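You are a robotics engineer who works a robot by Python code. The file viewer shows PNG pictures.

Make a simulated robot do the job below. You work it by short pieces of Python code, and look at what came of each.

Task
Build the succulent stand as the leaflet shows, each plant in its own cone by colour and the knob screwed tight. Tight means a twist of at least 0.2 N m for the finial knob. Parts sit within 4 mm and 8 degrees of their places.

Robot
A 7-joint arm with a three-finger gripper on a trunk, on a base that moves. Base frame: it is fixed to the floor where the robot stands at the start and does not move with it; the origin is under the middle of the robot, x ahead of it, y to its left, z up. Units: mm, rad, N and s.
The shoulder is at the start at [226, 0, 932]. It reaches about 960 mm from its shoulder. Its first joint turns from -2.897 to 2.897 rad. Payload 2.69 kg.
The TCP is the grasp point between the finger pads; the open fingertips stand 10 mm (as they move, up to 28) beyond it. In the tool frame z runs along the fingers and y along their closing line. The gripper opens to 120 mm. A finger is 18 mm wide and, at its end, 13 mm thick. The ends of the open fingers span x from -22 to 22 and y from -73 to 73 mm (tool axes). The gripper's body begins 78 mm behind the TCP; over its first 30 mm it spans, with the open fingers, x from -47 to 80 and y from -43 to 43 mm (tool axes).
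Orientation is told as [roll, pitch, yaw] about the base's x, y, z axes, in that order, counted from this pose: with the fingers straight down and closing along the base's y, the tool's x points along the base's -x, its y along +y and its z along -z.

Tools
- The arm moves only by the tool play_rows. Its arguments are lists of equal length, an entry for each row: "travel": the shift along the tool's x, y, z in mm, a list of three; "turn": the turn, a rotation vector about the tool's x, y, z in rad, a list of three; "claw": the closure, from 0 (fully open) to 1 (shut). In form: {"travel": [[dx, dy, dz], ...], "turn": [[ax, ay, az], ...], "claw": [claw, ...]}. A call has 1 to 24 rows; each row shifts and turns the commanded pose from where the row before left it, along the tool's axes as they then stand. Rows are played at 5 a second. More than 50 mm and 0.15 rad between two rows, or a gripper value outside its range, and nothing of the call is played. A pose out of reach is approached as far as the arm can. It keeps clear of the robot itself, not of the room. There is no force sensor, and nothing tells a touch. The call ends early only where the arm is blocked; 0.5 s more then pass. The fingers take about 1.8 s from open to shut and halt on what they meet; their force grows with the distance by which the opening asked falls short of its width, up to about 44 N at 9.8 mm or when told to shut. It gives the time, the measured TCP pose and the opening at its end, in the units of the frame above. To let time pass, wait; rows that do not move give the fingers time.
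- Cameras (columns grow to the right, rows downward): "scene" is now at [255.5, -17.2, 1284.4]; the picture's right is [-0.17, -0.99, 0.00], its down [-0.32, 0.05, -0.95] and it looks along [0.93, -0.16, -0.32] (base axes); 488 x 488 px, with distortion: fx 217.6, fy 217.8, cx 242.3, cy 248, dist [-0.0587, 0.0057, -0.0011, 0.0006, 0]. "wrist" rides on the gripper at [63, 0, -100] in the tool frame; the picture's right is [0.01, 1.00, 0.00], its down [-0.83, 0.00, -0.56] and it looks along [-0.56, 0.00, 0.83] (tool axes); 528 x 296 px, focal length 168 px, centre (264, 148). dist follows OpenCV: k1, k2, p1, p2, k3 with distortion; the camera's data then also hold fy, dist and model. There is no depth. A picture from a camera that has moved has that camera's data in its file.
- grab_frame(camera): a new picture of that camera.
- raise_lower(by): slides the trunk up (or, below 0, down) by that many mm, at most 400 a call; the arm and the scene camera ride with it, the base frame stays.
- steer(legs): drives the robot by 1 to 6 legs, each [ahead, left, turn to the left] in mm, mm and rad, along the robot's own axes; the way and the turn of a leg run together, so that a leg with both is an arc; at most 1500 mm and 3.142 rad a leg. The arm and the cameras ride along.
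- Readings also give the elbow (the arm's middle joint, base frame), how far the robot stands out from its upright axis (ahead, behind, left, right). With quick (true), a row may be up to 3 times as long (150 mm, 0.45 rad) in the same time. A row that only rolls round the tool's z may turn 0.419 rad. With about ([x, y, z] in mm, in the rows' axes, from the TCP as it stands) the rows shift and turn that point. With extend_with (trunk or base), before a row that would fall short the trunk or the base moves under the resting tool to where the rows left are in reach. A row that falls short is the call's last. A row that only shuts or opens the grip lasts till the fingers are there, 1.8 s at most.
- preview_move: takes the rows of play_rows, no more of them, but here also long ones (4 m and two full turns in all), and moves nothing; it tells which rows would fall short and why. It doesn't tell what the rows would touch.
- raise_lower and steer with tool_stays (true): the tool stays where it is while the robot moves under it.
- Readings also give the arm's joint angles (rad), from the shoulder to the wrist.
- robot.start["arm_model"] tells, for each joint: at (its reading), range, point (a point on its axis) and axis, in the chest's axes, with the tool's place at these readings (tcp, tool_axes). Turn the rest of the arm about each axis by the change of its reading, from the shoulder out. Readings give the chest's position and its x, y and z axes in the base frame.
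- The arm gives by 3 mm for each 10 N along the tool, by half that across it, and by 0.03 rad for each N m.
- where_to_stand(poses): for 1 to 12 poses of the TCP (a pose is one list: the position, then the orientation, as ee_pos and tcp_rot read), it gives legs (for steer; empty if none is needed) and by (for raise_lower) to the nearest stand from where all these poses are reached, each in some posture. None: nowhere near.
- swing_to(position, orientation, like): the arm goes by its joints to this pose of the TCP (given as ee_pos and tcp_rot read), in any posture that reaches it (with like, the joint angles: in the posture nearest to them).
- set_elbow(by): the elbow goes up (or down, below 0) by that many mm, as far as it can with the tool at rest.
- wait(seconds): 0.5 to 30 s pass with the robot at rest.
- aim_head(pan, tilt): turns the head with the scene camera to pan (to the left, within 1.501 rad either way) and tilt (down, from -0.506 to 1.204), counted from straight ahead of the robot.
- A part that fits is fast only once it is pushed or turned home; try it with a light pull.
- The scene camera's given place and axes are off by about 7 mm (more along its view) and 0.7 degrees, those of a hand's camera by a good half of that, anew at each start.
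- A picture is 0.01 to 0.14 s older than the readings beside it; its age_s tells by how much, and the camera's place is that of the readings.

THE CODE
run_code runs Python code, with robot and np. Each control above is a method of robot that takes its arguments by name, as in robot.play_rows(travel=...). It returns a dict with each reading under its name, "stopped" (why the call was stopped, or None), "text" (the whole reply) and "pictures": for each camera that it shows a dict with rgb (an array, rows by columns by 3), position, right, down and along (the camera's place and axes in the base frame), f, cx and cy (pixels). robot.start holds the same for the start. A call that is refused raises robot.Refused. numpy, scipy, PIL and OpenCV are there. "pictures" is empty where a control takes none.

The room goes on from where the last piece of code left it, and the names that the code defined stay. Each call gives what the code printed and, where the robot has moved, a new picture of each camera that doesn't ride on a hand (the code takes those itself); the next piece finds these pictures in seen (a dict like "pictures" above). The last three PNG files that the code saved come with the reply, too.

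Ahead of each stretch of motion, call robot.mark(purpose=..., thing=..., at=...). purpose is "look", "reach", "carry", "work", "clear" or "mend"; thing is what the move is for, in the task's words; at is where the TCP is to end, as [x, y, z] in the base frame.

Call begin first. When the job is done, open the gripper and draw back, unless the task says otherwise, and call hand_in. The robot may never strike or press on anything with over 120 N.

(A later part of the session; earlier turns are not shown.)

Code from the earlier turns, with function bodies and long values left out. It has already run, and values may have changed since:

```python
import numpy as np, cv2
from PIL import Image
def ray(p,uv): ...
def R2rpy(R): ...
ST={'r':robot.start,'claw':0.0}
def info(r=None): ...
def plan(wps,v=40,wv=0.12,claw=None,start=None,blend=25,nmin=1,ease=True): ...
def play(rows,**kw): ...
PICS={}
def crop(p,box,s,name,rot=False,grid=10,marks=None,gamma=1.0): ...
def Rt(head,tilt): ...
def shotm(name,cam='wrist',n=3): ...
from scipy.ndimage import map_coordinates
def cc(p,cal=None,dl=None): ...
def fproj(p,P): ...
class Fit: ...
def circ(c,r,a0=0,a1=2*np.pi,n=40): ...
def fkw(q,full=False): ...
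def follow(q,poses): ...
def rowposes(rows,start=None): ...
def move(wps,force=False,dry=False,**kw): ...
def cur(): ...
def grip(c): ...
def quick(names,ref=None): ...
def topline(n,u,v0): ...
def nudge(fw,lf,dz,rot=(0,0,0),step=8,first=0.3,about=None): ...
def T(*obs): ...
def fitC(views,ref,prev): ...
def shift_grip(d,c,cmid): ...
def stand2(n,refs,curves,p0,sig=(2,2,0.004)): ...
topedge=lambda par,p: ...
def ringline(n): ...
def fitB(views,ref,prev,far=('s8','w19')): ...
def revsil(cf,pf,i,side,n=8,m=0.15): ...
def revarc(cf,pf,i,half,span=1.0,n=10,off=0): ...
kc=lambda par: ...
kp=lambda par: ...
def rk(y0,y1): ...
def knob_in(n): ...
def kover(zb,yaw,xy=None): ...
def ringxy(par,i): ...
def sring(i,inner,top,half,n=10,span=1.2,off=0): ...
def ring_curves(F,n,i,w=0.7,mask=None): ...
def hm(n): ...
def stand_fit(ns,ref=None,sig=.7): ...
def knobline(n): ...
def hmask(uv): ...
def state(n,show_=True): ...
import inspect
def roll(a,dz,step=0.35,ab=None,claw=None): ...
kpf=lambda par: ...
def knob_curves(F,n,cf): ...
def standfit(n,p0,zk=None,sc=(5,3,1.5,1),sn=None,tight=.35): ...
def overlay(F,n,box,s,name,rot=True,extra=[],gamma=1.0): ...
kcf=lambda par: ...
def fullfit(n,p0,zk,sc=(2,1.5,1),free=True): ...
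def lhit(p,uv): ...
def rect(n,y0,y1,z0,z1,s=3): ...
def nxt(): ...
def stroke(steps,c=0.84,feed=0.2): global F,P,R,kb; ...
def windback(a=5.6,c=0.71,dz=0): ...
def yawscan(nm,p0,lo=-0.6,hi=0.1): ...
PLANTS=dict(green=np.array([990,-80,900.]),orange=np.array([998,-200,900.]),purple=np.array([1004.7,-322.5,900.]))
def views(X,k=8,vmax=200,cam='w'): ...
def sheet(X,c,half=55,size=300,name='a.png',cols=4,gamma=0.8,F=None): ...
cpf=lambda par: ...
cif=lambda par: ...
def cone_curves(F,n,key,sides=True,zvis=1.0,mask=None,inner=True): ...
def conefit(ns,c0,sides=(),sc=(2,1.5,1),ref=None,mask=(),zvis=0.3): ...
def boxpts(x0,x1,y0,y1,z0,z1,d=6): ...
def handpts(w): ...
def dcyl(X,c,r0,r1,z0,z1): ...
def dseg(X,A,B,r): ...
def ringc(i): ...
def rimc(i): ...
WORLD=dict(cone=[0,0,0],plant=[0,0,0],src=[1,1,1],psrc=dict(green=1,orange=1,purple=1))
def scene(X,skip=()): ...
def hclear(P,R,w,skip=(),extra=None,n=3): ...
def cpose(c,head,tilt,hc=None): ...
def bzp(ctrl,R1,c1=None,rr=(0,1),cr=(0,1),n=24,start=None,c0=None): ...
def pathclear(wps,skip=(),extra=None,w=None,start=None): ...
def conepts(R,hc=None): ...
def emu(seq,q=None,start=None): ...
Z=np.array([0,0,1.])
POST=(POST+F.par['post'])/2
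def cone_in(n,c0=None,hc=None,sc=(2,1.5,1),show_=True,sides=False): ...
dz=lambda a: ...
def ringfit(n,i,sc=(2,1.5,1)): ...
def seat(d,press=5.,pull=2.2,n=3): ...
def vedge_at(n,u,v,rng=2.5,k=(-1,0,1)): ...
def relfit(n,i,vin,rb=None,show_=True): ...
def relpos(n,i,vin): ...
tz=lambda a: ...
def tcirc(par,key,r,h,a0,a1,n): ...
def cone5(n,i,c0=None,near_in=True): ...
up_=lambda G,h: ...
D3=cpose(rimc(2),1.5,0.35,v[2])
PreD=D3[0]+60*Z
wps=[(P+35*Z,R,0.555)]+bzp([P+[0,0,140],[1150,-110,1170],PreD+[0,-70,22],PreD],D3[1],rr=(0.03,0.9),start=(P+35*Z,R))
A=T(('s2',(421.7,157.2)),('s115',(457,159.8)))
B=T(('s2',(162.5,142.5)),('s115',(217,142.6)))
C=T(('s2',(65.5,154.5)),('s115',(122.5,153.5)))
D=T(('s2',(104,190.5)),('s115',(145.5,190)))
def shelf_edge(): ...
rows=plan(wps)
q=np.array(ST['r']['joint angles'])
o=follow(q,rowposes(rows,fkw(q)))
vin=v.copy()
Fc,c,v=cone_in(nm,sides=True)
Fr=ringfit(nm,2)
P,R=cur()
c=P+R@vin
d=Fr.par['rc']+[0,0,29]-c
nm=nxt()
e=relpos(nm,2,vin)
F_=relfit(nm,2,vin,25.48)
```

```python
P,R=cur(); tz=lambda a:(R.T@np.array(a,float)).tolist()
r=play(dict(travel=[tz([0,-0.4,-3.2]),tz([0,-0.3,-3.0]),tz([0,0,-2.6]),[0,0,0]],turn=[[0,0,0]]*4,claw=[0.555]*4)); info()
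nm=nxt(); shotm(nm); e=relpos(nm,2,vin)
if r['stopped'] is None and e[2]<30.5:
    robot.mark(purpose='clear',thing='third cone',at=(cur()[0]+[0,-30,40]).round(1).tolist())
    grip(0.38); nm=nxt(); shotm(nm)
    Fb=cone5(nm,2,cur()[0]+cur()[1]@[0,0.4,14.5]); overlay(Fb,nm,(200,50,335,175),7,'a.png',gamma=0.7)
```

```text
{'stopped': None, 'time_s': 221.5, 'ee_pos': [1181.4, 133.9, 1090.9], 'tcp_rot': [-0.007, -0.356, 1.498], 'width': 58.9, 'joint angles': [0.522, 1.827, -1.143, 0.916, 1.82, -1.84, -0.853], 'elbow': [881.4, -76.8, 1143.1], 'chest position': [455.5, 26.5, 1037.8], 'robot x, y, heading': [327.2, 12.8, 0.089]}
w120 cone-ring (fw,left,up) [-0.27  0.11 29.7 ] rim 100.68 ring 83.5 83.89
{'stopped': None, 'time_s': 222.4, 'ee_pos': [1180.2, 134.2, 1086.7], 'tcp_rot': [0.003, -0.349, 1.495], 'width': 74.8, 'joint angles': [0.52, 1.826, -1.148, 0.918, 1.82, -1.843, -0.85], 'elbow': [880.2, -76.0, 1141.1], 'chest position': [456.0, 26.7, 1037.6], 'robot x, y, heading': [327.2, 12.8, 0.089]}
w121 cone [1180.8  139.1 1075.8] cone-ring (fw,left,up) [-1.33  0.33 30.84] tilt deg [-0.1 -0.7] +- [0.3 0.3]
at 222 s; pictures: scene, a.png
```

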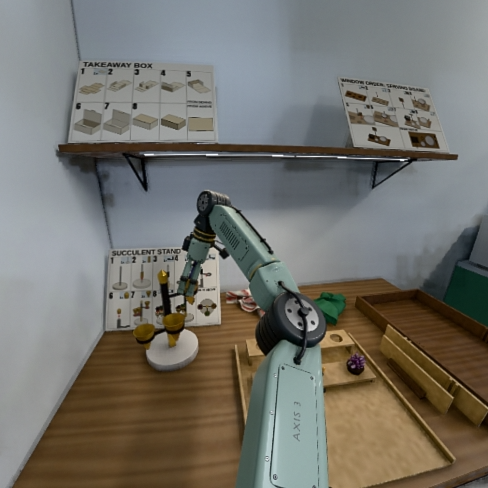

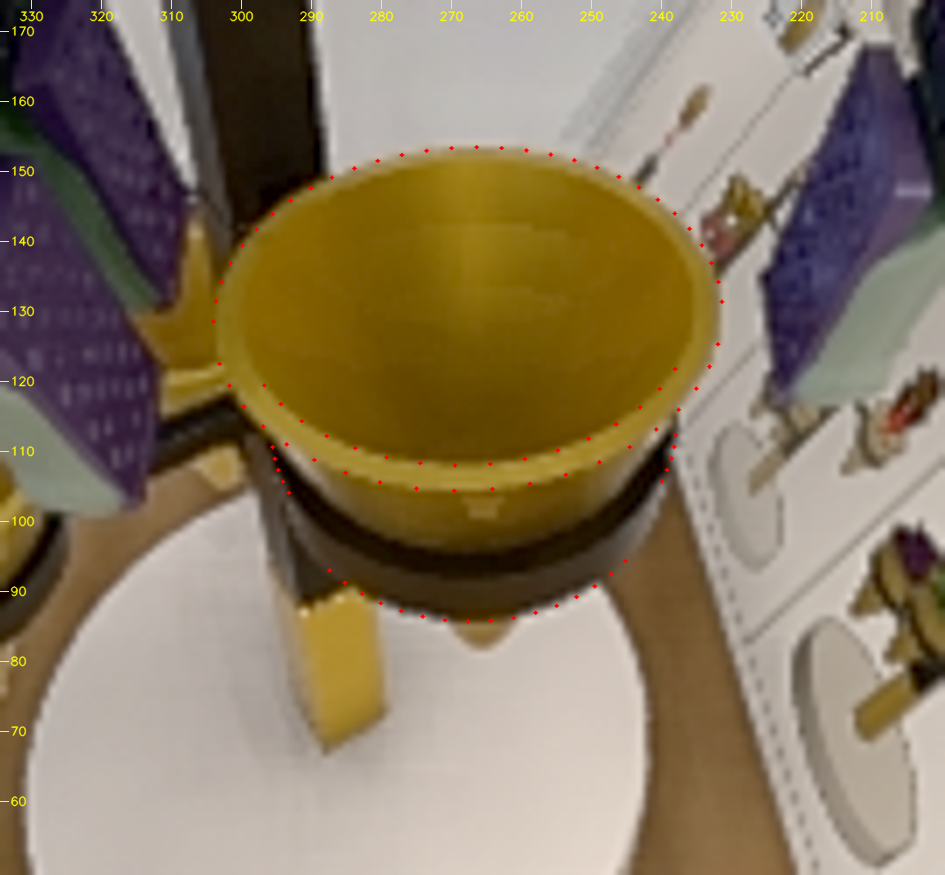

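```python
WORLD['cone'][2]=1
sel=dict(green=['w7','w37','w28','w97','w46','w47'],orange=['w7','w37','w28','w97','w29','w98'],purple=['w48','w47','w29','w28','w8','w10'])
for k,f in zip(PLANTS,'abc'):
    X=PLANTS[k]; c=[v for v in views(X,200,vmax=215) if v[1] in sel[k]]; sheet(X,c,half=48,size=480,cols=3,name=f+'.png',gamma=0.5)
```

```text
at 222 s; pictures: a.png, b.png, c.png
```

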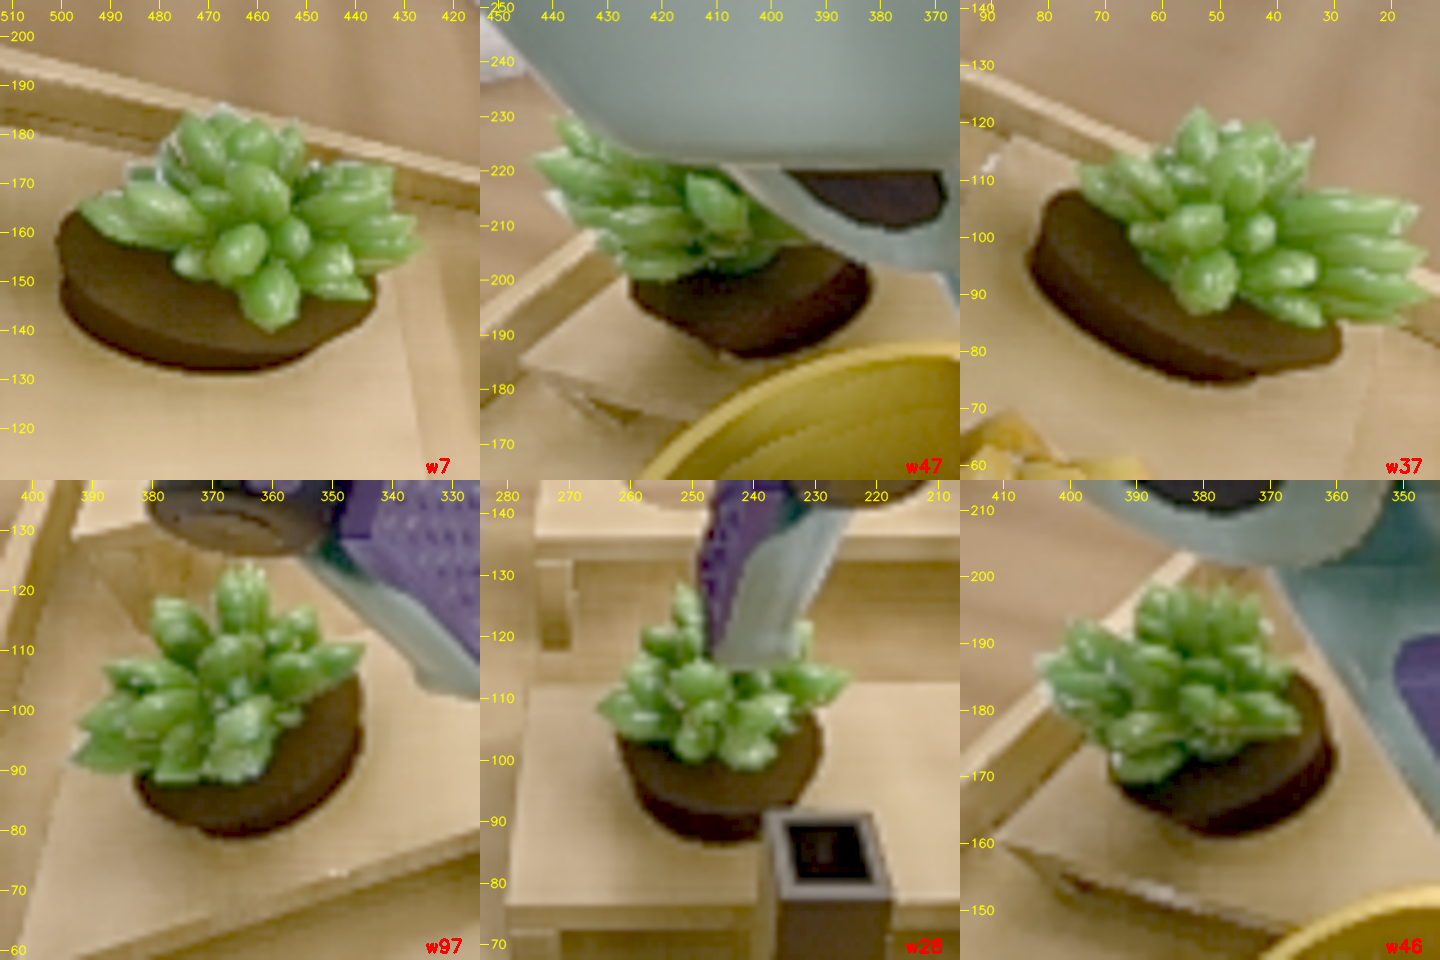

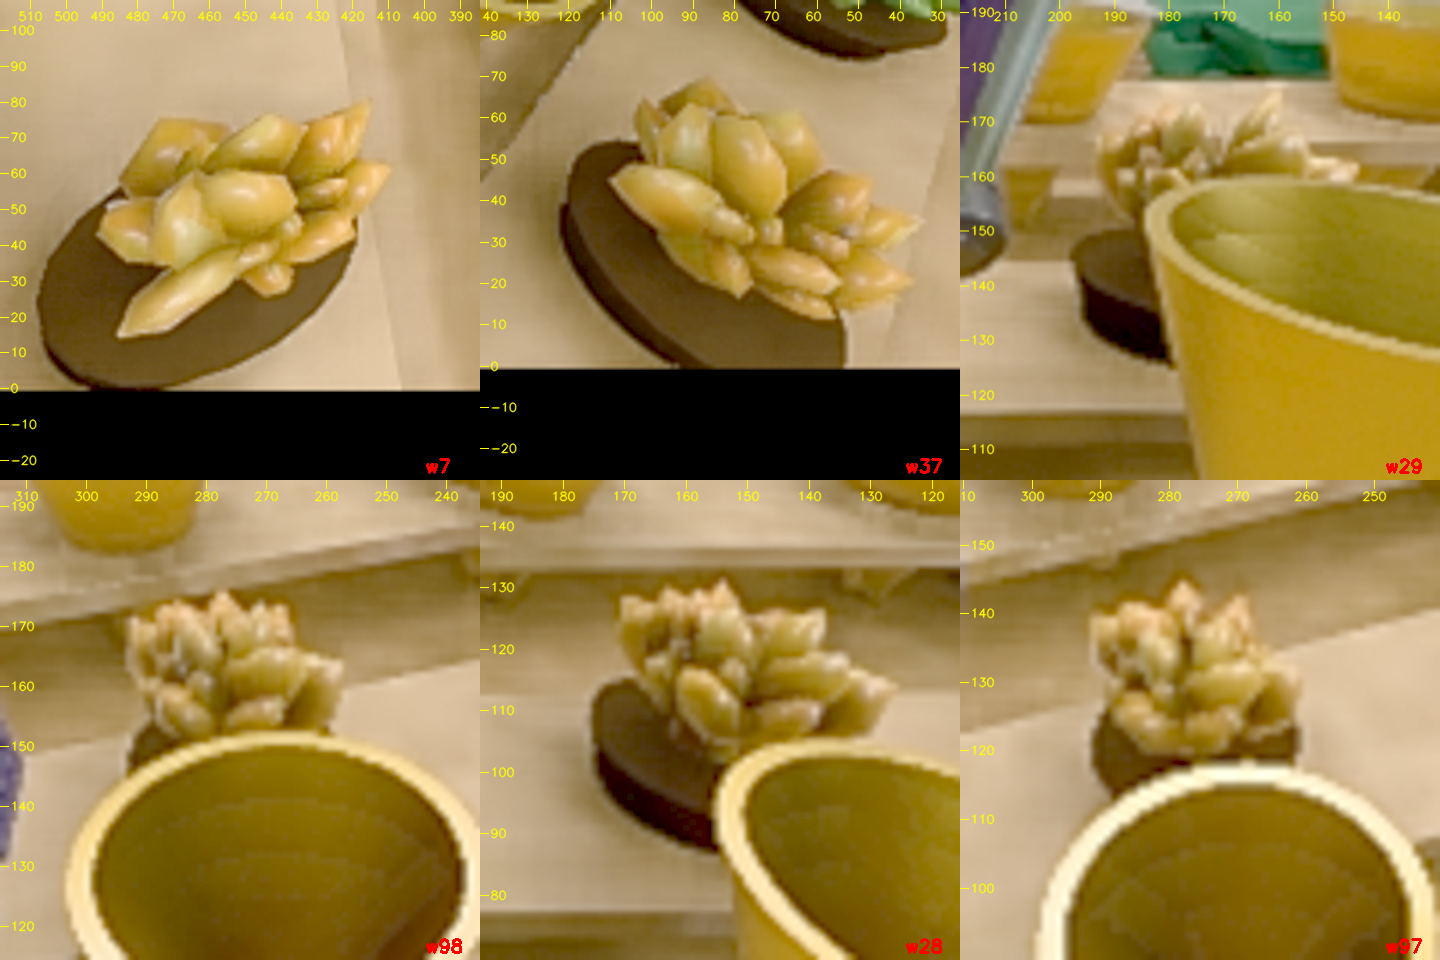

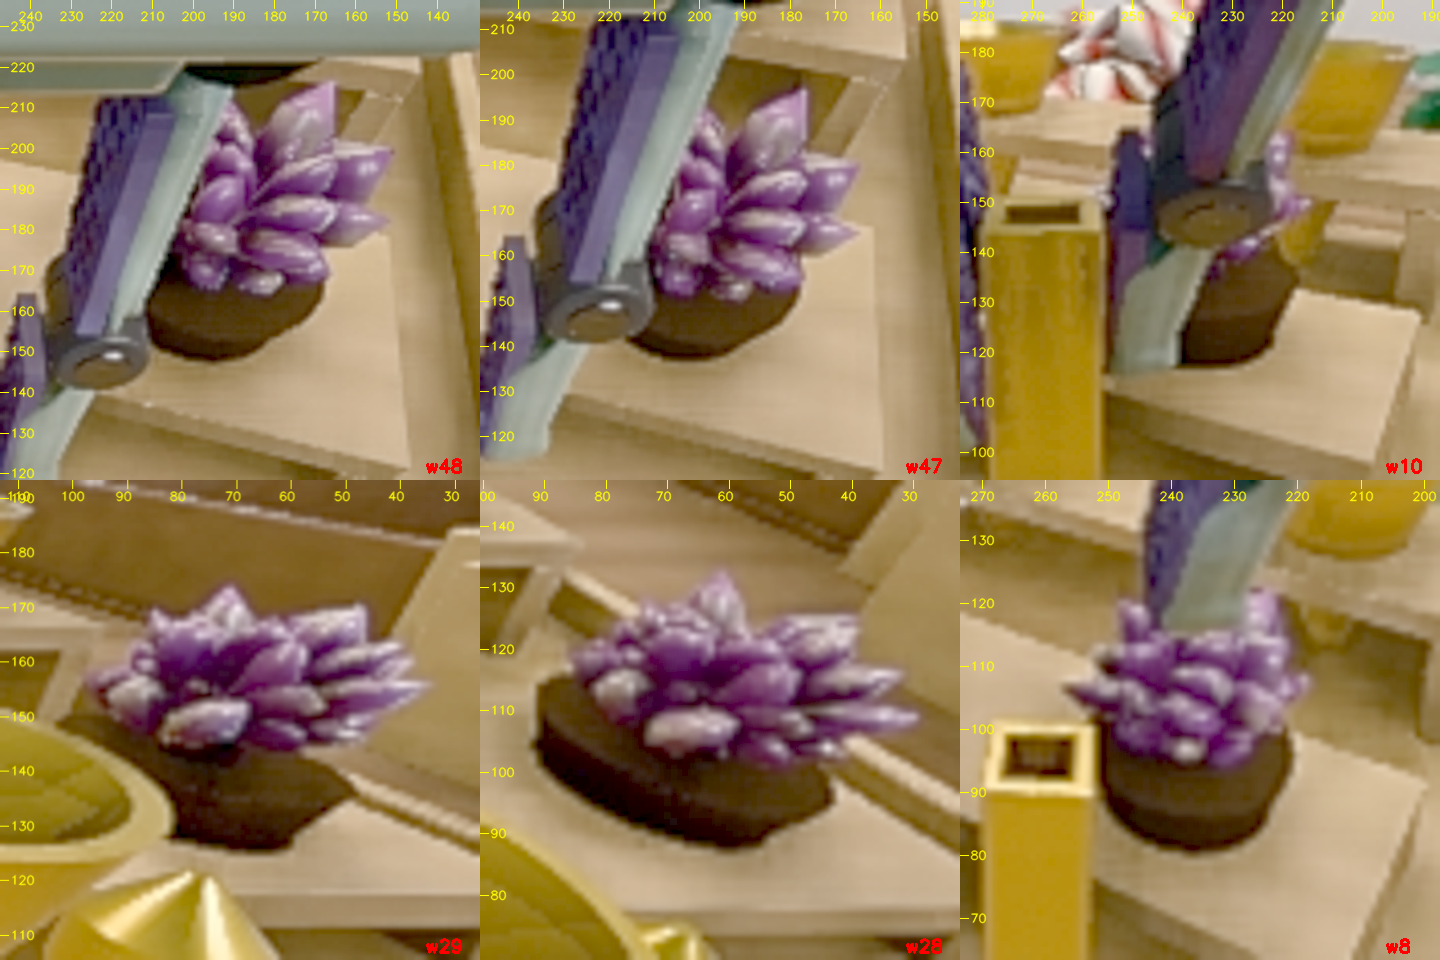

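```python
def lum(n,uv):
    g=np.asarray(PICS[n]['rgb'],float).mean(2); return map_coordinates(g,[uv[:,1],uv[:,0]],order=1,mode='nearest')
def darkmask(n,key,F):
    def m(uv):
        p=F.cam(F.par,n); c=fproj(p,F.par[key]-[0,0,5])[0]; d=uv-c; d/=np.linalg.norm(d,axis=1)[:,None]
        return ~((lum(n,uv-2.2*d)<45)&(lum(n,uv+2.2*d)>80))
    return m
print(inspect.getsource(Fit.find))
```

```text
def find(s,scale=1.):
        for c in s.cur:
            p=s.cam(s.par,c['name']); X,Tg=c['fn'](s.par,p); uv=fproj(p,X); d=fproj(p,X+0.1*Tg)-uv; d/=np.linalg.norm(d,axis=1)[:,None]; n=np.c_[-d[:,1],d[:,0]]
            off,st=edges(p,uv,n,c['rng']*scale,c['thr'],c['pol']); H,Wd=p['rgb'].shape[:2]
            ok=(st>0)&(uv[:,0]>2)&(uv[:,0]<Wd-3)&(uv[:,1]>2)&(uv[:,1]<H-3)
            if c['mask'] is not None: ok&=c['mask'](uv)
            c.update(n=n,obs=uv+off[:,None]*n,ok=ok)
at 222 s; pictures: none, as the robot has not moved
```

```python
def darkmask(n,key,F):
    def m(uv):
        p=F.cam(F.par,n); c=fproj(p,np.r_[F.par[key],F.par['pz'][0]-5])[0]; d=uv-c; d/=np.linalg.norm(d,axis=1)[:,None]
        return (lum(n,uv-2.2*d)<45)&(lum(n,uv+2.2*d)>75)
    return m
def hullmask(n,key,F,which):
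    dm=darkmask(n,key,F)
    def m(uv):
        p=F.cam(F.par,n); pr=F.par['pr']; pz=F.par['pz']
        A=fproj(p,circ(np.r_[F.par[key],pz[0]],pr[0],n=72)[0]); B=fproj(p,circ(np.r_[F.par[key],pz[1]],pr[1],n=72)[0])
        H=cv2.convexHull(np.vstack([A,B]).astype(np.float32)); on=np.array([abs(cv2.pointPolygonTest(H,(float(u),float(v)),True))<0.12 for u,v in uv])
        return on&dm(uv)
    return m
sel=dict(green=['w7','w37','w28','w97','w46','w47'],orange=['w7','w37','w28','w97','w29'],purple=['w48','w47','w29','w28','w8','w10'])
FP=quick(sorted({n for v in sel.values() for n in v})); FP.add('pr',[22,17.8],[2,2]); FP.add('pz',[890,878],[3,0.4])
for k in sel:
    FP.add(k,PLANTS[k][:2],5)
    for n in sel[k]:
        for j in(0,1): FP.curve(n,(lambda k,j:lambda par,p:circ(np.r_[par[k],par['pz'][j]],par['pr'][j],0,6.2,48))(k,j),rng=1.3,thr=20,mask=hullmask(n,k,FP,j))
FP.solve((2.5,2,1.5,1,1),keys=['pr','pz','green','orange','purple'])
def ov2(F,n,X,half,size,gamma=0.5):
    p=F.cam(F.par,n); d=(X-p['position'])@p['along']; uv=fproj(p,X)[0]; h=int(half*168/d)+3
    mk=[(c['obs'][c['ok']],(255,0,0)) for c in F.cur if c['name']==n and c['ok'].any()]+[(fproj(p,c['fn'](F.par,p)[0]),(0,255,255),'l') for c in F.cur if c['name']==n]
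    return cv2.resize(crop(PICS[n],(uv[0]-h,uv[1]-h,uv[0]+h,uv[1]+h),size/(2*h),None,rot=True,marks=mk,gamma=gamma),(size,size))
Image.fromarray(np.vstack([np.hstack([ov2(FP,n,np.r_[FP.par[k],895],45,300) for n in sel[k][:5]]) for k in sel])).save('a.png')
```

```text
pr [22.929 19.089] +- [0.059 0.133]
pz [892.025 877.827] +- [0.228 0.222]
green [992.393 -79.995] +- [0.218 0.258]
orange [ 998.746 -199.655] +- [0.223 0.199]
purple [1006.268 -319.647] +- [0.265 0.207]
res [('w7', 7, -0.05, 0.05), ('w7', 12, -0.03, 0.04), ('w37', 13, 0.1, 0.1), ('w37', 7, 0.07, 0.07), ('w28', 13, 0.23, 0.25), ('w97', 13, -0.17, 0.19), ('w97', 12, 0.16, 0.16), ('w46', 13, -0.0, 0.09), ('w46', 6, 0.05, 0.13), ('w47', 5, 0.63, 0.69), ('w47', 8, -0.32, 0.57), ('w7', 13, 0.02, 0.1), ('w7', 1, -0.08, 0.08), ('w37', 7, -0.05, 0.05), ('w28', 9, -0.2, 0.2), ('w97', 15, -0.18, 0.21), ('w29', 3, 0.51, 0.51), ('w48', 6, -0.09, 0.1), ('w48', 2, -0.05, 0.05), ('w47', 6, 0.02, 0.07), ('w47', 2, 0.08, 0.08), ('w29', 9, 0.3, 0.34), ('w29', 10, -0.07, 0.12), ('w28', 11, 0.18, 0.18), ('w28', 12, -0.01, 0.04), ('w8', 10, -0.04, 0.05), ('w8', 13, 0.08, 0.1), ('w10', 9, -0.1, 0.1)]
at 222 s; pictures: a.png
```

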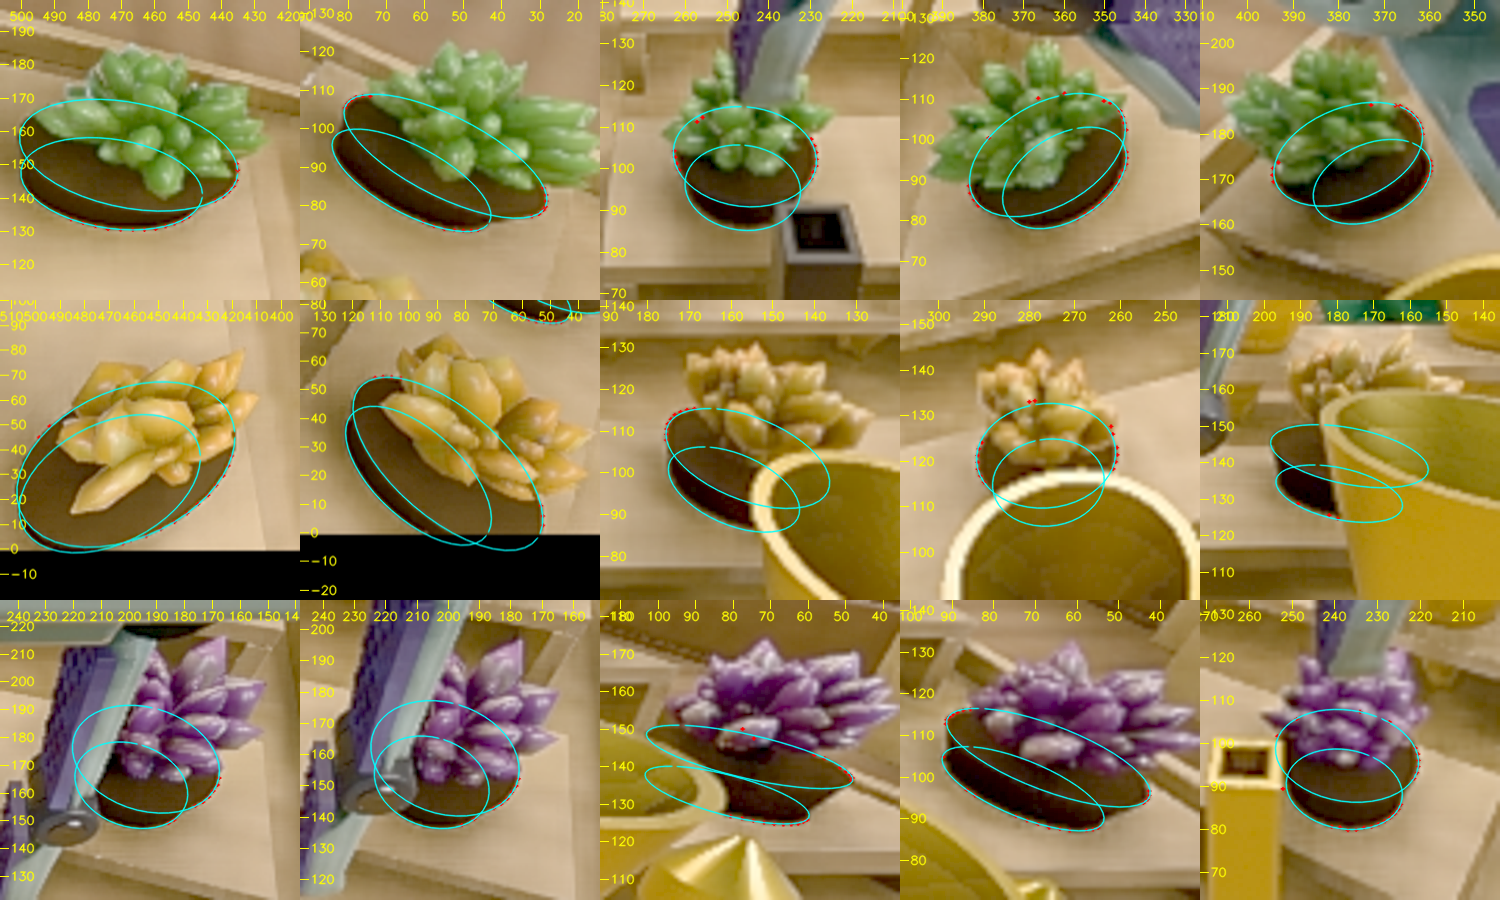

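```python
for k in sel: PLANTS[k]=np.r_[FP.par[k],900.]
def leafmask(n,k):
    a=np.asarray(PICS[n]['rgb'],float); r,g,b=a[...,0],a[...,1],a[...,2]
    if k=='green': m=(g>r*1.03)&(g>b*1.15)
    elif k=='purple': m=(b>g*0.95)&(r>g*1.1)
    return m
def carve(k,names):
    c=PLANTS[k]; g=np.arange(-36,36.1,1.); zs=np.arange(892,940.1,1.)
    X=np.array(np.meshgrid(g,g,zs,indexing='ij')).reshape(3,-1).T+[c[0],c[1],0]; bad=np.zeros(len(X))
    for n in names:
        p=FP.cam(FP.par,n); m=leafmask(n,k).astype(np.uint8); m=cv2.morphologyEx(m,cv2.MORPH_CLOSE,np.ones((3,3),np.uint8))
        a=np.asarray(PICS[n]['rgb'],float); hand=(a[...,1]>a[...,0]*0.98)|(a[...,2]>a[...,1]); 
        if k=='purple': m=np.maximum(m,hand.astype(np.uint8))
        else: m=np.maximum(m,hand.astype(np.uint8))
        uv=fproj(p,X); bad+=map_coordinates(m.astype(float),[uv[:,1],uv[:,0]],order=1,mode='constant',cval=1)<0.3
    return (bad==0).reshape(len(g),len(g),len(zs)),g,zs
for k in('green','purple'):
    X=PLANTS[k]; vs=[v for v in views(X,300,vmax=205) if v[0]<430]; print(k,[(d,n) for d,n,_ in vs])
for k,f in zip(('green','orange','purple'),'abc'):
    X=PLANTS[k]+[0,0,8]; vs=[v for v in views(X,300,vmax=205) if v[1] in('w72','w69','w91','w52','w54','w81','w73','w6','w20','w19','w80','w94','w95','w5','w4','w98','w99','w105','w46','w85','w86')][:12]; sheet(X,vs,half=45,name=f+'.png',gamma=0.6)
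```

```text
green [(175, 'w7'), (184, 'w99'), (185, 'w98'), (193, 'w30'), (195, 'w29'), (202, 'w37'), (217, 'w97'), (223, 'w28'), (246, 'w46'), (290, 'w9'), (290, 'w10'), (300, 'w72'), (301, 'w69'), (311, 'w59'), (313, 'w20'), (313, 'w21'), (325, 'w76'), (325, 'w84'), (330, 'w19'), (332, 'w80'), (335, 'w88'), (347, 'w103'), (348, 'w93'), (348, 'w102'), (348, 'w104'), (349, 'w101'), (352, 'w8'), (380, 'w61'), (386, 'w66'), (387, 'w100'), (429, 'w94')]
purple [(144, 'w48'), (144, 'w49'), (160, 'w47'), (182, 'w9'), (182, 'w10'), (196, 'w30'), (197, 'w29'), (208, 'w46'), (224, 'w28'), (232, 'w8'), (249, 'w99'), (250, 'w98'), (282, 'w97'), (321, 'w20'), (321, 'w21'), (338, 'w19'), (408, 'w80'), (410, 'w88')]
at 222 s; pictures: a.png, b.png, c.png
```

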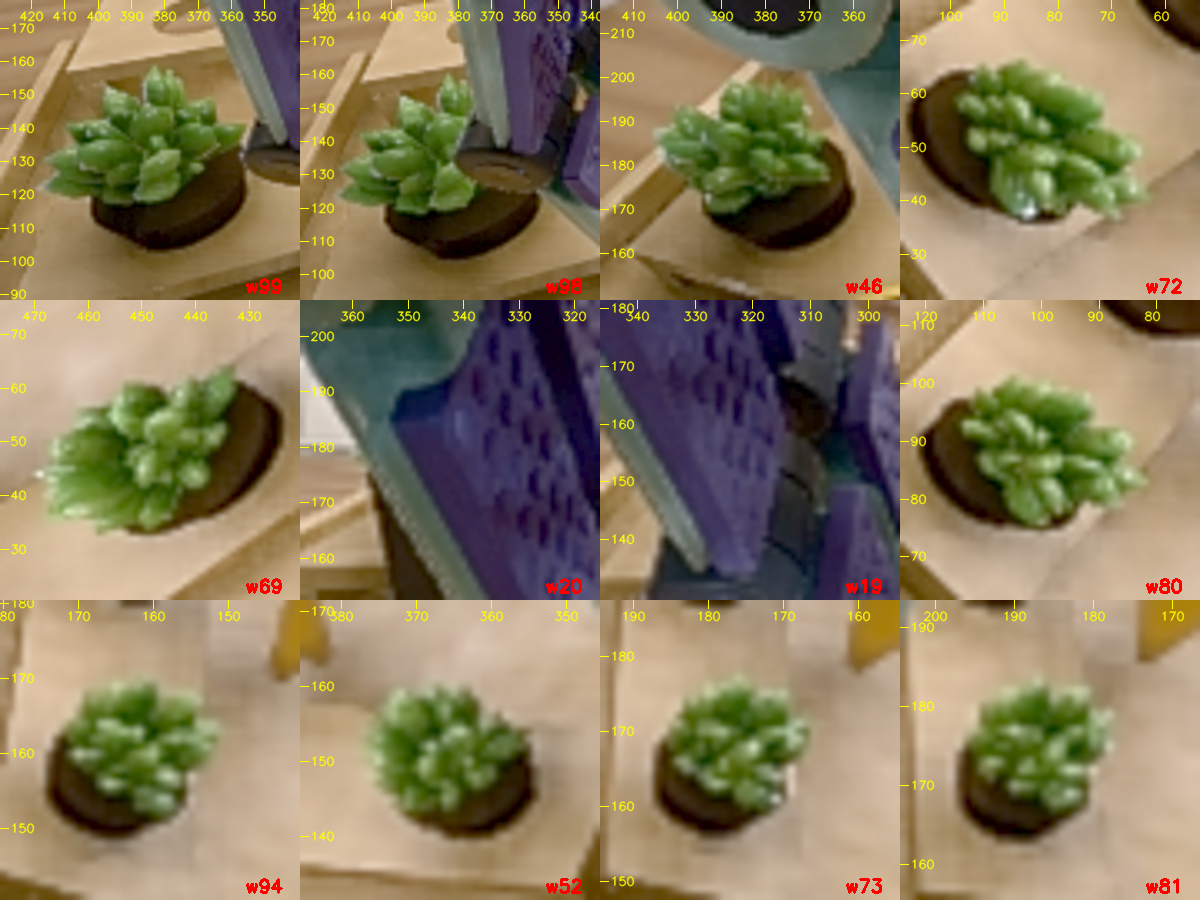

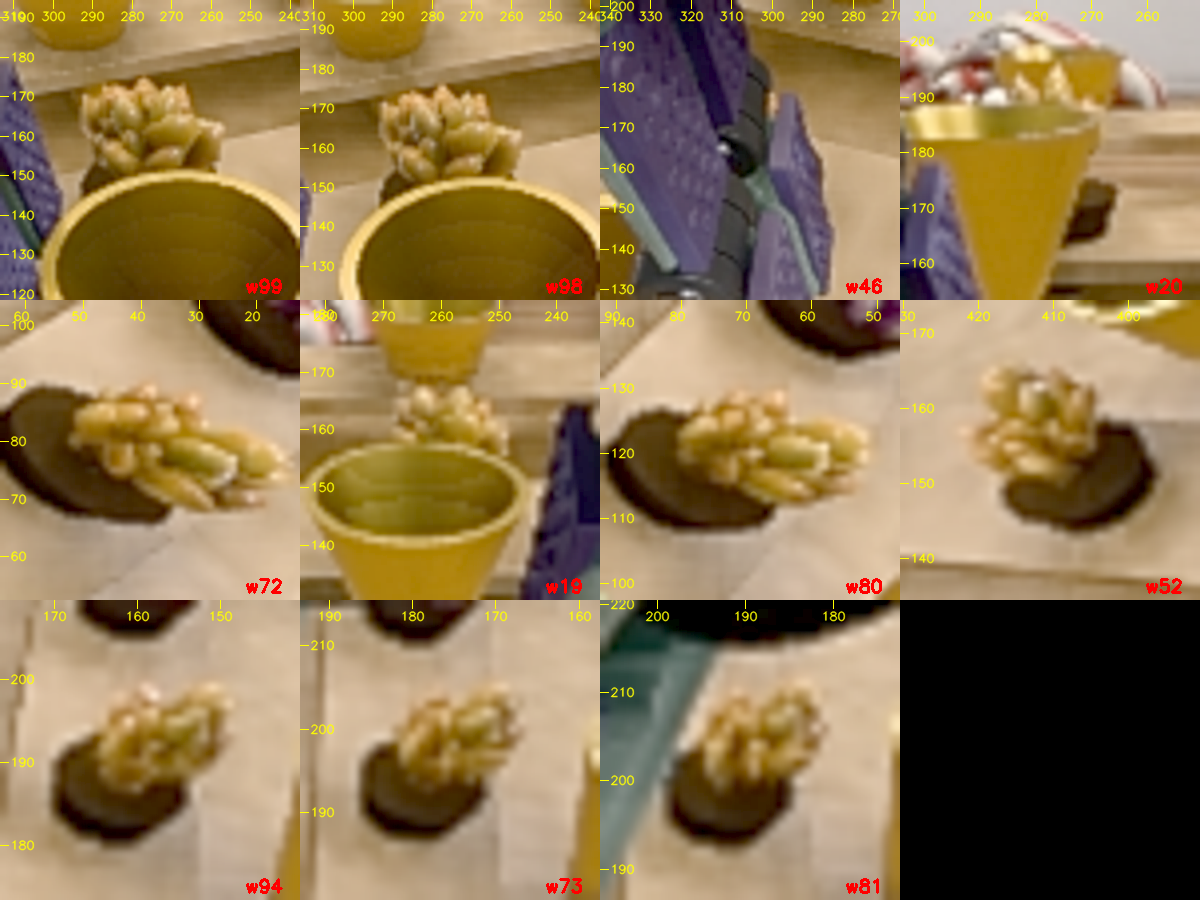

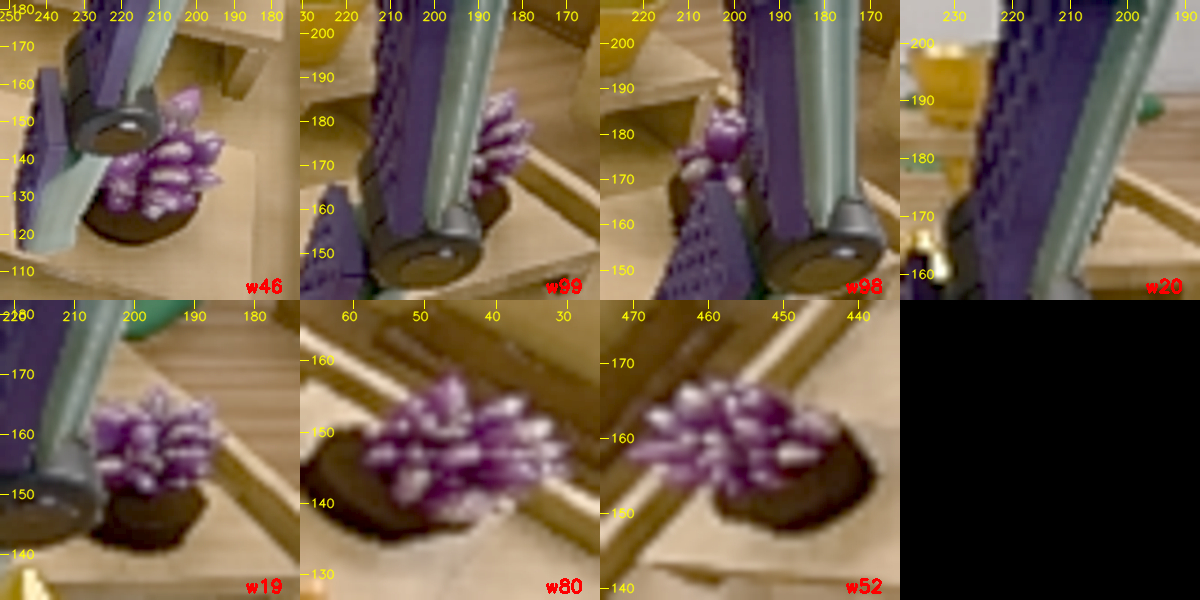

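```python
def ovl(n,k,size=370,half=45):
    p=FP.cam(FP.par,n) if 'dl_'+n in FP.par else cc(PICS[n]); X=PLANTS[k]+[0,0,8]; d=(X-p['position'])@p['along']; uv=fproj(p,X)[0]; h=int(half*168/d)+3
    c=PLANTS[k]; a=np.arctan2(*(c[:2]-p['position'][:2])[::-1])+np.pi/2; u=np.array([np.cos(a),np.sin(a),0]); mk=[]
    for z,col in((892,(0,255,255)),(902,(255,0,0)),(912,(0,0,255)),(922,(255,0,0)),(932,(0,0,255))):
        mk.append((fproj(p,[np.r_[c[:2],z]+u*t for t in(-25,25)]),col,'l'))
    for t in(-25,-20,20,25): mk.append((fproj(p,[np.r_[c[:2],z]+u*t for z in(892,932)]),(255,255,255),'l'))
    im=cv2.resize(crop(PICS[n],(uv[0]-h,uv[1]-h,uv[0]+h,uv[1]+h),size/(2*h),None,rot=True,marks=mk,gamma=0.6,grid=0),(size,size))
    el=np.degrees(np.arctan2(p['position'][2]-X[2],np.linalg.norm(p['position'][:2]-X[:2]))); cv2.putText(im,'%s el%d az%d'%(n,el,np.degrees(a-np.pi/2)),(5,size-8),0,0.55,(255,0,0),2); return im
S_=dict(green=['w29','w99','w28','w7'],orange=['w29','w99','w28','w37'],purple=['w29','w8','w19','w47'])
Image.fromarray(np.vstack([np.hstack([ovl(n,k) for n in S_[k]]) for k in S_])).save('a.png')
```

```text
at 222 s; pictures: a.png
```

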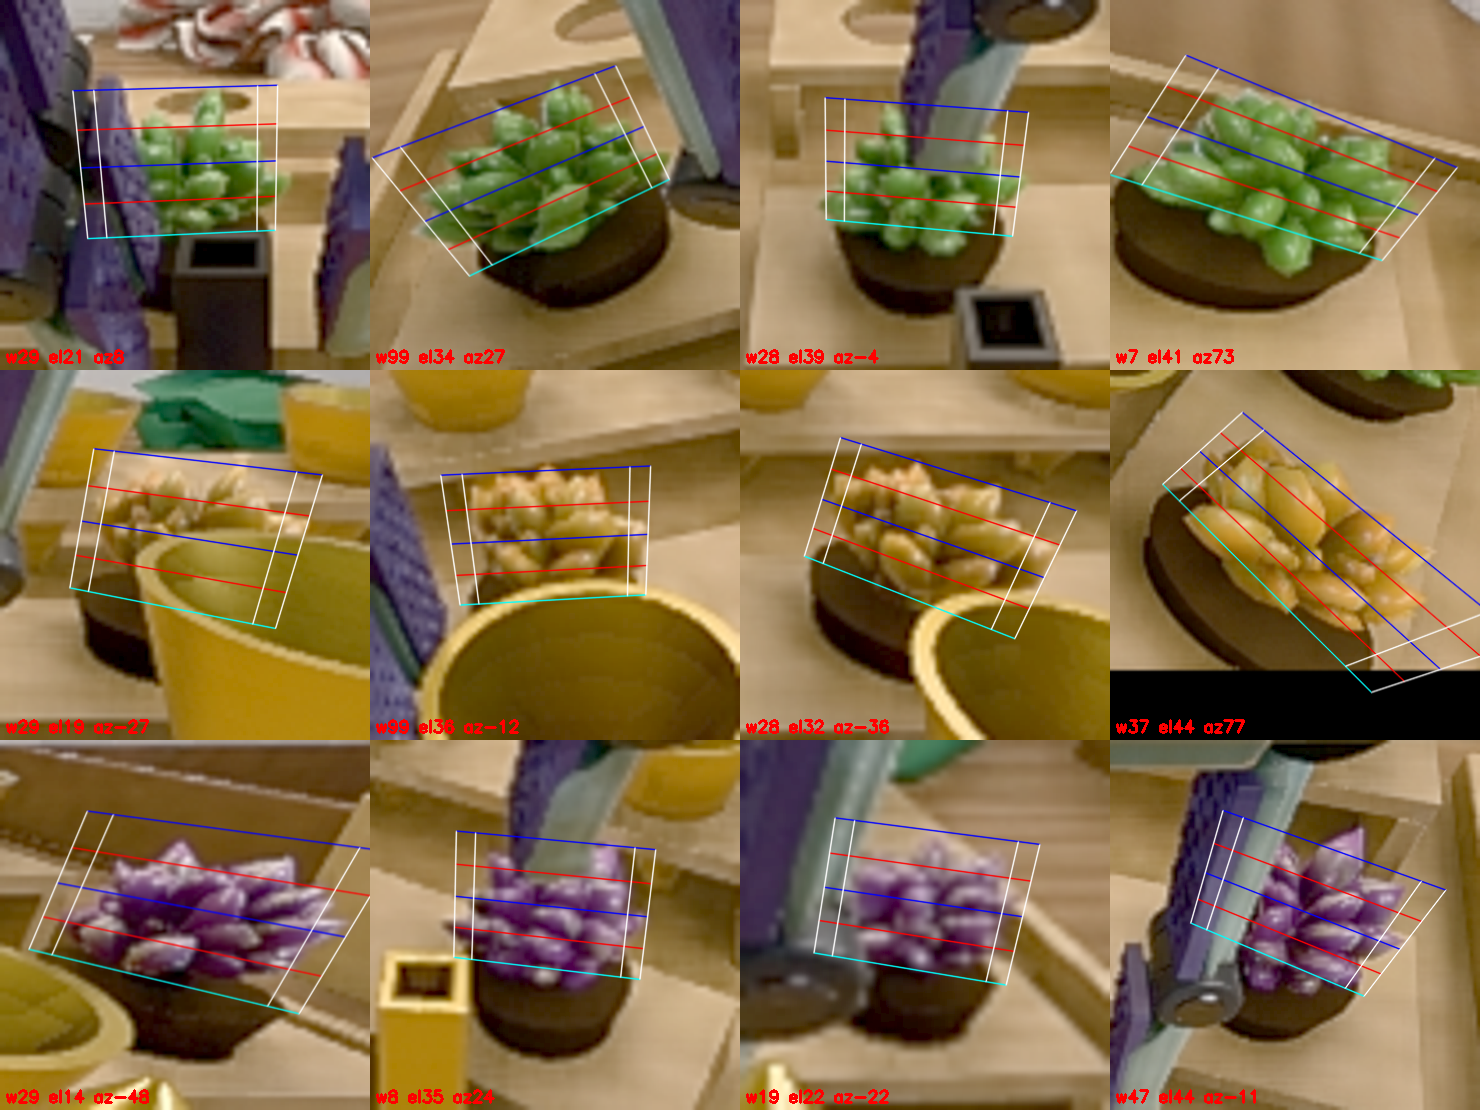

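```python
TP=0.1; TIP=13.5   # fingertips this far above the plug's top
def ppose(top,head,tilt=TP,tip=TIP):
    """top: centre of the plug's top face"""
    R=Rt(head,tilt); return np.array(top,float)+[0,0,tip+5]-R@np.array([0,0.4,22.5]),R
def ptop(k): return np.r_[PLANTS[k][:2],892.]
def pseat(i): return rimc(i)-[0,0,10.2]
def plantpts(P,R,top):
    a=np.linspace(0,6.28,16,endpoint=False); X=np.vstack([np.c_[r*np.cos(a),r*np.sin(a),np.full(16,z)] for r,z in((25,25),(25,10),(22.9,0),(16.5,-17),(10.3,-34))])
    return (X+top-P)@R
P,R=cur(); q=None
GP=dict(purple=ppose(ptop('purple'),-0.2),green=ppose(ptop('green'),-0.1),orange=ppose(ptop('orange'),0.1))
DP=[ppose(pseat(0),-1.15),ppose(pseat(1),0.45),None]
for h in(-0.9,-1.0,-1.15,-1.3): print('left',h,hclear(*ppose(pseat(0),h),62,skip=('cone0','ring0')))
for h in(0.2,0.35,0.5): print('front',h,hclear(*ppose(pseat(1),h),62,skip=('cone1','ring1')))
for h in(1.3,1.5,1.7,-0.6,-0.8,-1.1): print('right',h,hclear(*ppose(pseat(2),h),62,skip=('cone2','ring2')))
q=emu([('gp',[(P+[0,-30,45],R),up_(GP['purple'],50),GP['purple']]),('dp',[up_(GP['purple'],80),(np.array([980,230,1060.]),DP[0][1]),up_(DP[0],52)]),('dn',[DP[0]]),
 ('gg',[up_(DP[0],50),(np.array([980,230,1060.]),DP[0][1]),up_(GP['green'],50),GP['green']]),('dg',[up_(GP['green'],80),up_(DP[1],52)]),('dn',[DP[1]])])
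for hg,h,t in((0.1,1.4,0.1),(0.1,1.4,0.2),(-0.4,-0.75,0.1)):
    G=ppose(ptop('orange'),hg,t); D=ppose(pseat(2),h,t); print(h,t)
    emu([('go',[up_(DP[1],40),up_(G,50),G]),('do',[up_(G,80),(D[0]+[-30,-100,65],D[1]),up_(D,52)]),('dn',[D])],q=q)
```

```text
left -0.9 [(22, 'post'), (25, 'cone1'), (29, 'ring1')]
left -1.0 [(22, 'post'), (29, 'cone1'), (34, 'ring1')]
left -1.15 [(23, 'post'), (37, 'bar0'), (37, 'cone1')]
left -1.3 [(21, 'post'), (35, 'bar0'), (42, 'bar2')]
front 0.2 [(20, 'post'), (33, 'bar1'), (46, 'bar2')]
front 0.35 [(22, 'post'), (36, 'bar1'), (41, 'cone2')]
front 0.5 [(23, 'post'), (33, 'cone2'), (37, 'bar1')]
right 1.3 [(17, 'post'), (26, 'bar2'), (63, 'cone1')]
right 1.5 [(26, 'post'), (29, 'bar2'), (64, 'cone1')]
right 1.7 [(32, 'bar2'), (32, 'post'), (64, 'cone1')]
right -0.6 [(23, 'post'), (26, 'bar2'), (79, 'cone1')]
right -0.8 [(30, 'bar2'), (30, 'post'), (75, 'cone1')]
right -1.1 [(36, 'bar2'), (41, 'post'), (68, 'cone1')]
gp 18 clear [106. 127. 274.] err 0.0 margin [1.32 0.26 1.26 0.75 1.01 0.08 2.08] q [ 1.54  1.63 -1.3   1.54  1.6  -1.75  0.3 ] elbow [ 633. -316. 1069.]
dp 21 clear [128.  58. 100.] err 0.0 margin [1.33 0.   0.95 0.68 0.75 0.16 0.62] q [ 0.26  2.05 -1.62  1.11  1.94 -1.8   2.1 ] elbow [ 876.   18. 1204.]
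dn 2 clear [126.  32. 100.] err 0.0 margin [2.57 0.14 0.92 1.13 0.94 0.25 0.85] q [ 0.3   2.   -1.64  1.21  1.91 -1.71  2.15] elbow [ 885.    4. 1184.]
gg 16 clear [112.  39. 100.] err 0.0 margin [1.49 0.01 0.94 0.56 0.77 0.22 0.63] q [ 1.37  1.66 -1.28  2.01  1.7  -1.73  0.86] elbow [ 692. -296. 1080.]
dg 10 clear [126.  93. 219.] err 0.0 margin [1.5  0.2  1.32 0.58 0.98 0.12 2.15] q [ 0.62  1.96 -1.21  1.39  1.87 -1.88  0.54] elbow [ 856. -100. 1186.]
dn 2 clear [122.  50. 219.] err 0.0 margin [2.21 0.24 1.31 1.06 1.02 0.16 2.43] q [ 0.66  1.89 -1.25  1.5   1.83 -1.81  0.58] elbow [ 860. -116. 1160.]
1.4 0.1
go 14 clear [106.  64. 219.] err 0.0 margin [1.36 0.23 1.31 0.75 1.   0.15 2.43] q [ 1.5   1.59 -1.25  1.82  1.64 -1.78  0.32] elbow [ 647. -313. 1056.]
do 17 clear [121. 150. 261.] err 0.0 margin [1.37 0.06 1.06 0.4  0.93 0.   2.02] q [ 0.22  2.08 -1.5   0.44  1.84 -2.01 -0.99] elbow [ 870.   32. 1216.]
dn 2 clear [132. 105. 261.] err 0.0 margin [2.47 0.12 1.1  0.6  0.97 0.06 2.11] q [ 0.39  2.01 -1.45  0.77  1.89 -1.89 -0.83] elbow [ 876.  -26. 1194.]
1.4 0.2
go 14 clear [108.  64. 219.] err 0.0 margin [1.3  0.23 1.33 0.67 1.   0.15 2.43] q [ 1.56  1.55 -1.22  1.9   1.6  -1.72  0.33] elbow [ 627. -319. 1041.]
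do 17 clear [112. 154. 263.] err 0.0 margin [1.31 0.13 1.25 0.54 0.99 0.   2.09] q [ 0.33  2.03 -1.31  0.58  1.81 -1.97 -0.9 ] elbow [ 873.   -6. 1206.]
dn 2 clear [121. 111. 263.] err 0.0 margin [2.4  0.18 1.27 0.69 1.03 0.08 2.17] q [ 0.46  1.94 -1.29  0.84  1.83 -1.88 -0.79] elbow [ 878.  -51. 1176.]
-0.75 0.1
go 14 clear [118.  64. 219.] err 0.0 margin [1.36 0.23 1.27 0.73 1.   0.15 2.16] q [ 1.5   1.66 -1.3   1.83  1.65 -1.74  0.84] elbow [ 646. -312. 1078.]
do 14 clear [133. 140. 239.] err 0.0 margin [1.37 0.05 1.05 0.53 1.01 0.   1.75] q [ 0.22  2.1  -1.51  0.56  1.72 -2.01  1.22] elbow [ 868.   31. 1220.]
dn 2 clear [136.  92. 239.] err 0.0 margin [2.5  0.1  1.08 0.69 1.1  0.04 1.65] q [ 0.36  2.03 -1.47  0.83  1.76 -1.92  1.36] elbow [ 875.  -16. 1200.]
at 222 s; pictures: none, as the robot has not moved
```

```python
G=GP['purple']; Pre=G[0]+42*Z; P,R=cur()
wps=bzp([P+[0,-50,90],[1090,-150,1110],Pre+[10,15,70],Pre],G[1],0.38,rr=(0.1,0.9))
pc=pathclear(wps); print(pc)
robot.mark(purpose='reach',thing='purple plant',at=G[0].round(1).tolist())
if pc[0][0]>=4 and [n for d,n in pc if d<20 and n not in('cone2','ring2')]==[]:
    r=move(wps,v=45,wv=0.13)
    nm=nxt(); shotm(nm); shotm('s'+nm[1:],'scene'); print(cur()[0],Pre); p=cc(PICS[nm])
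    crop(PICS[nm],(170,20,370,190),6,'a.png',rot=True,gamma=0.7,marks=[(fproj(p,circ(ptop('purple'),22.9)[0]),(0,255,255))])
    crop(PICS['s'+nm[1:]],(120,255,220,385),7,'b.png')
```

```text
[(6, 'cone2'), (17, 'ring2'), (23, 'purple'), (30, 'post'), (31, 'bar2')]
rows 17 clear table/post/wall [105. 129. 276.] min elbow z 1094.0 end q [ 1.53  1.7  -1.26  1.49  1.65 -1.79  0.29] err 0.0
{'stopped': None, 'time_s': 226.3, 'ee_pos': [1005.3, -321.1, 972.1], 'tcp_rot': [0.004, -0.105, -0.192], 'width': 74.8, 'joint angles': [1.538, 1.751, -1.323, 1.478, 1.707, -1.728, 0.265], 'elbow': [635.6, -309.2, 1106.3], 'chest position': [455.9, 26.7, 1037.7], 'robot x, y, heading': [327.2, 12.8, 0.089]}
[1005.965 -321.676  972.785] [1003.987 -319.592  974.888]
at 226 s; pictures: scene, a.png, b.png
```

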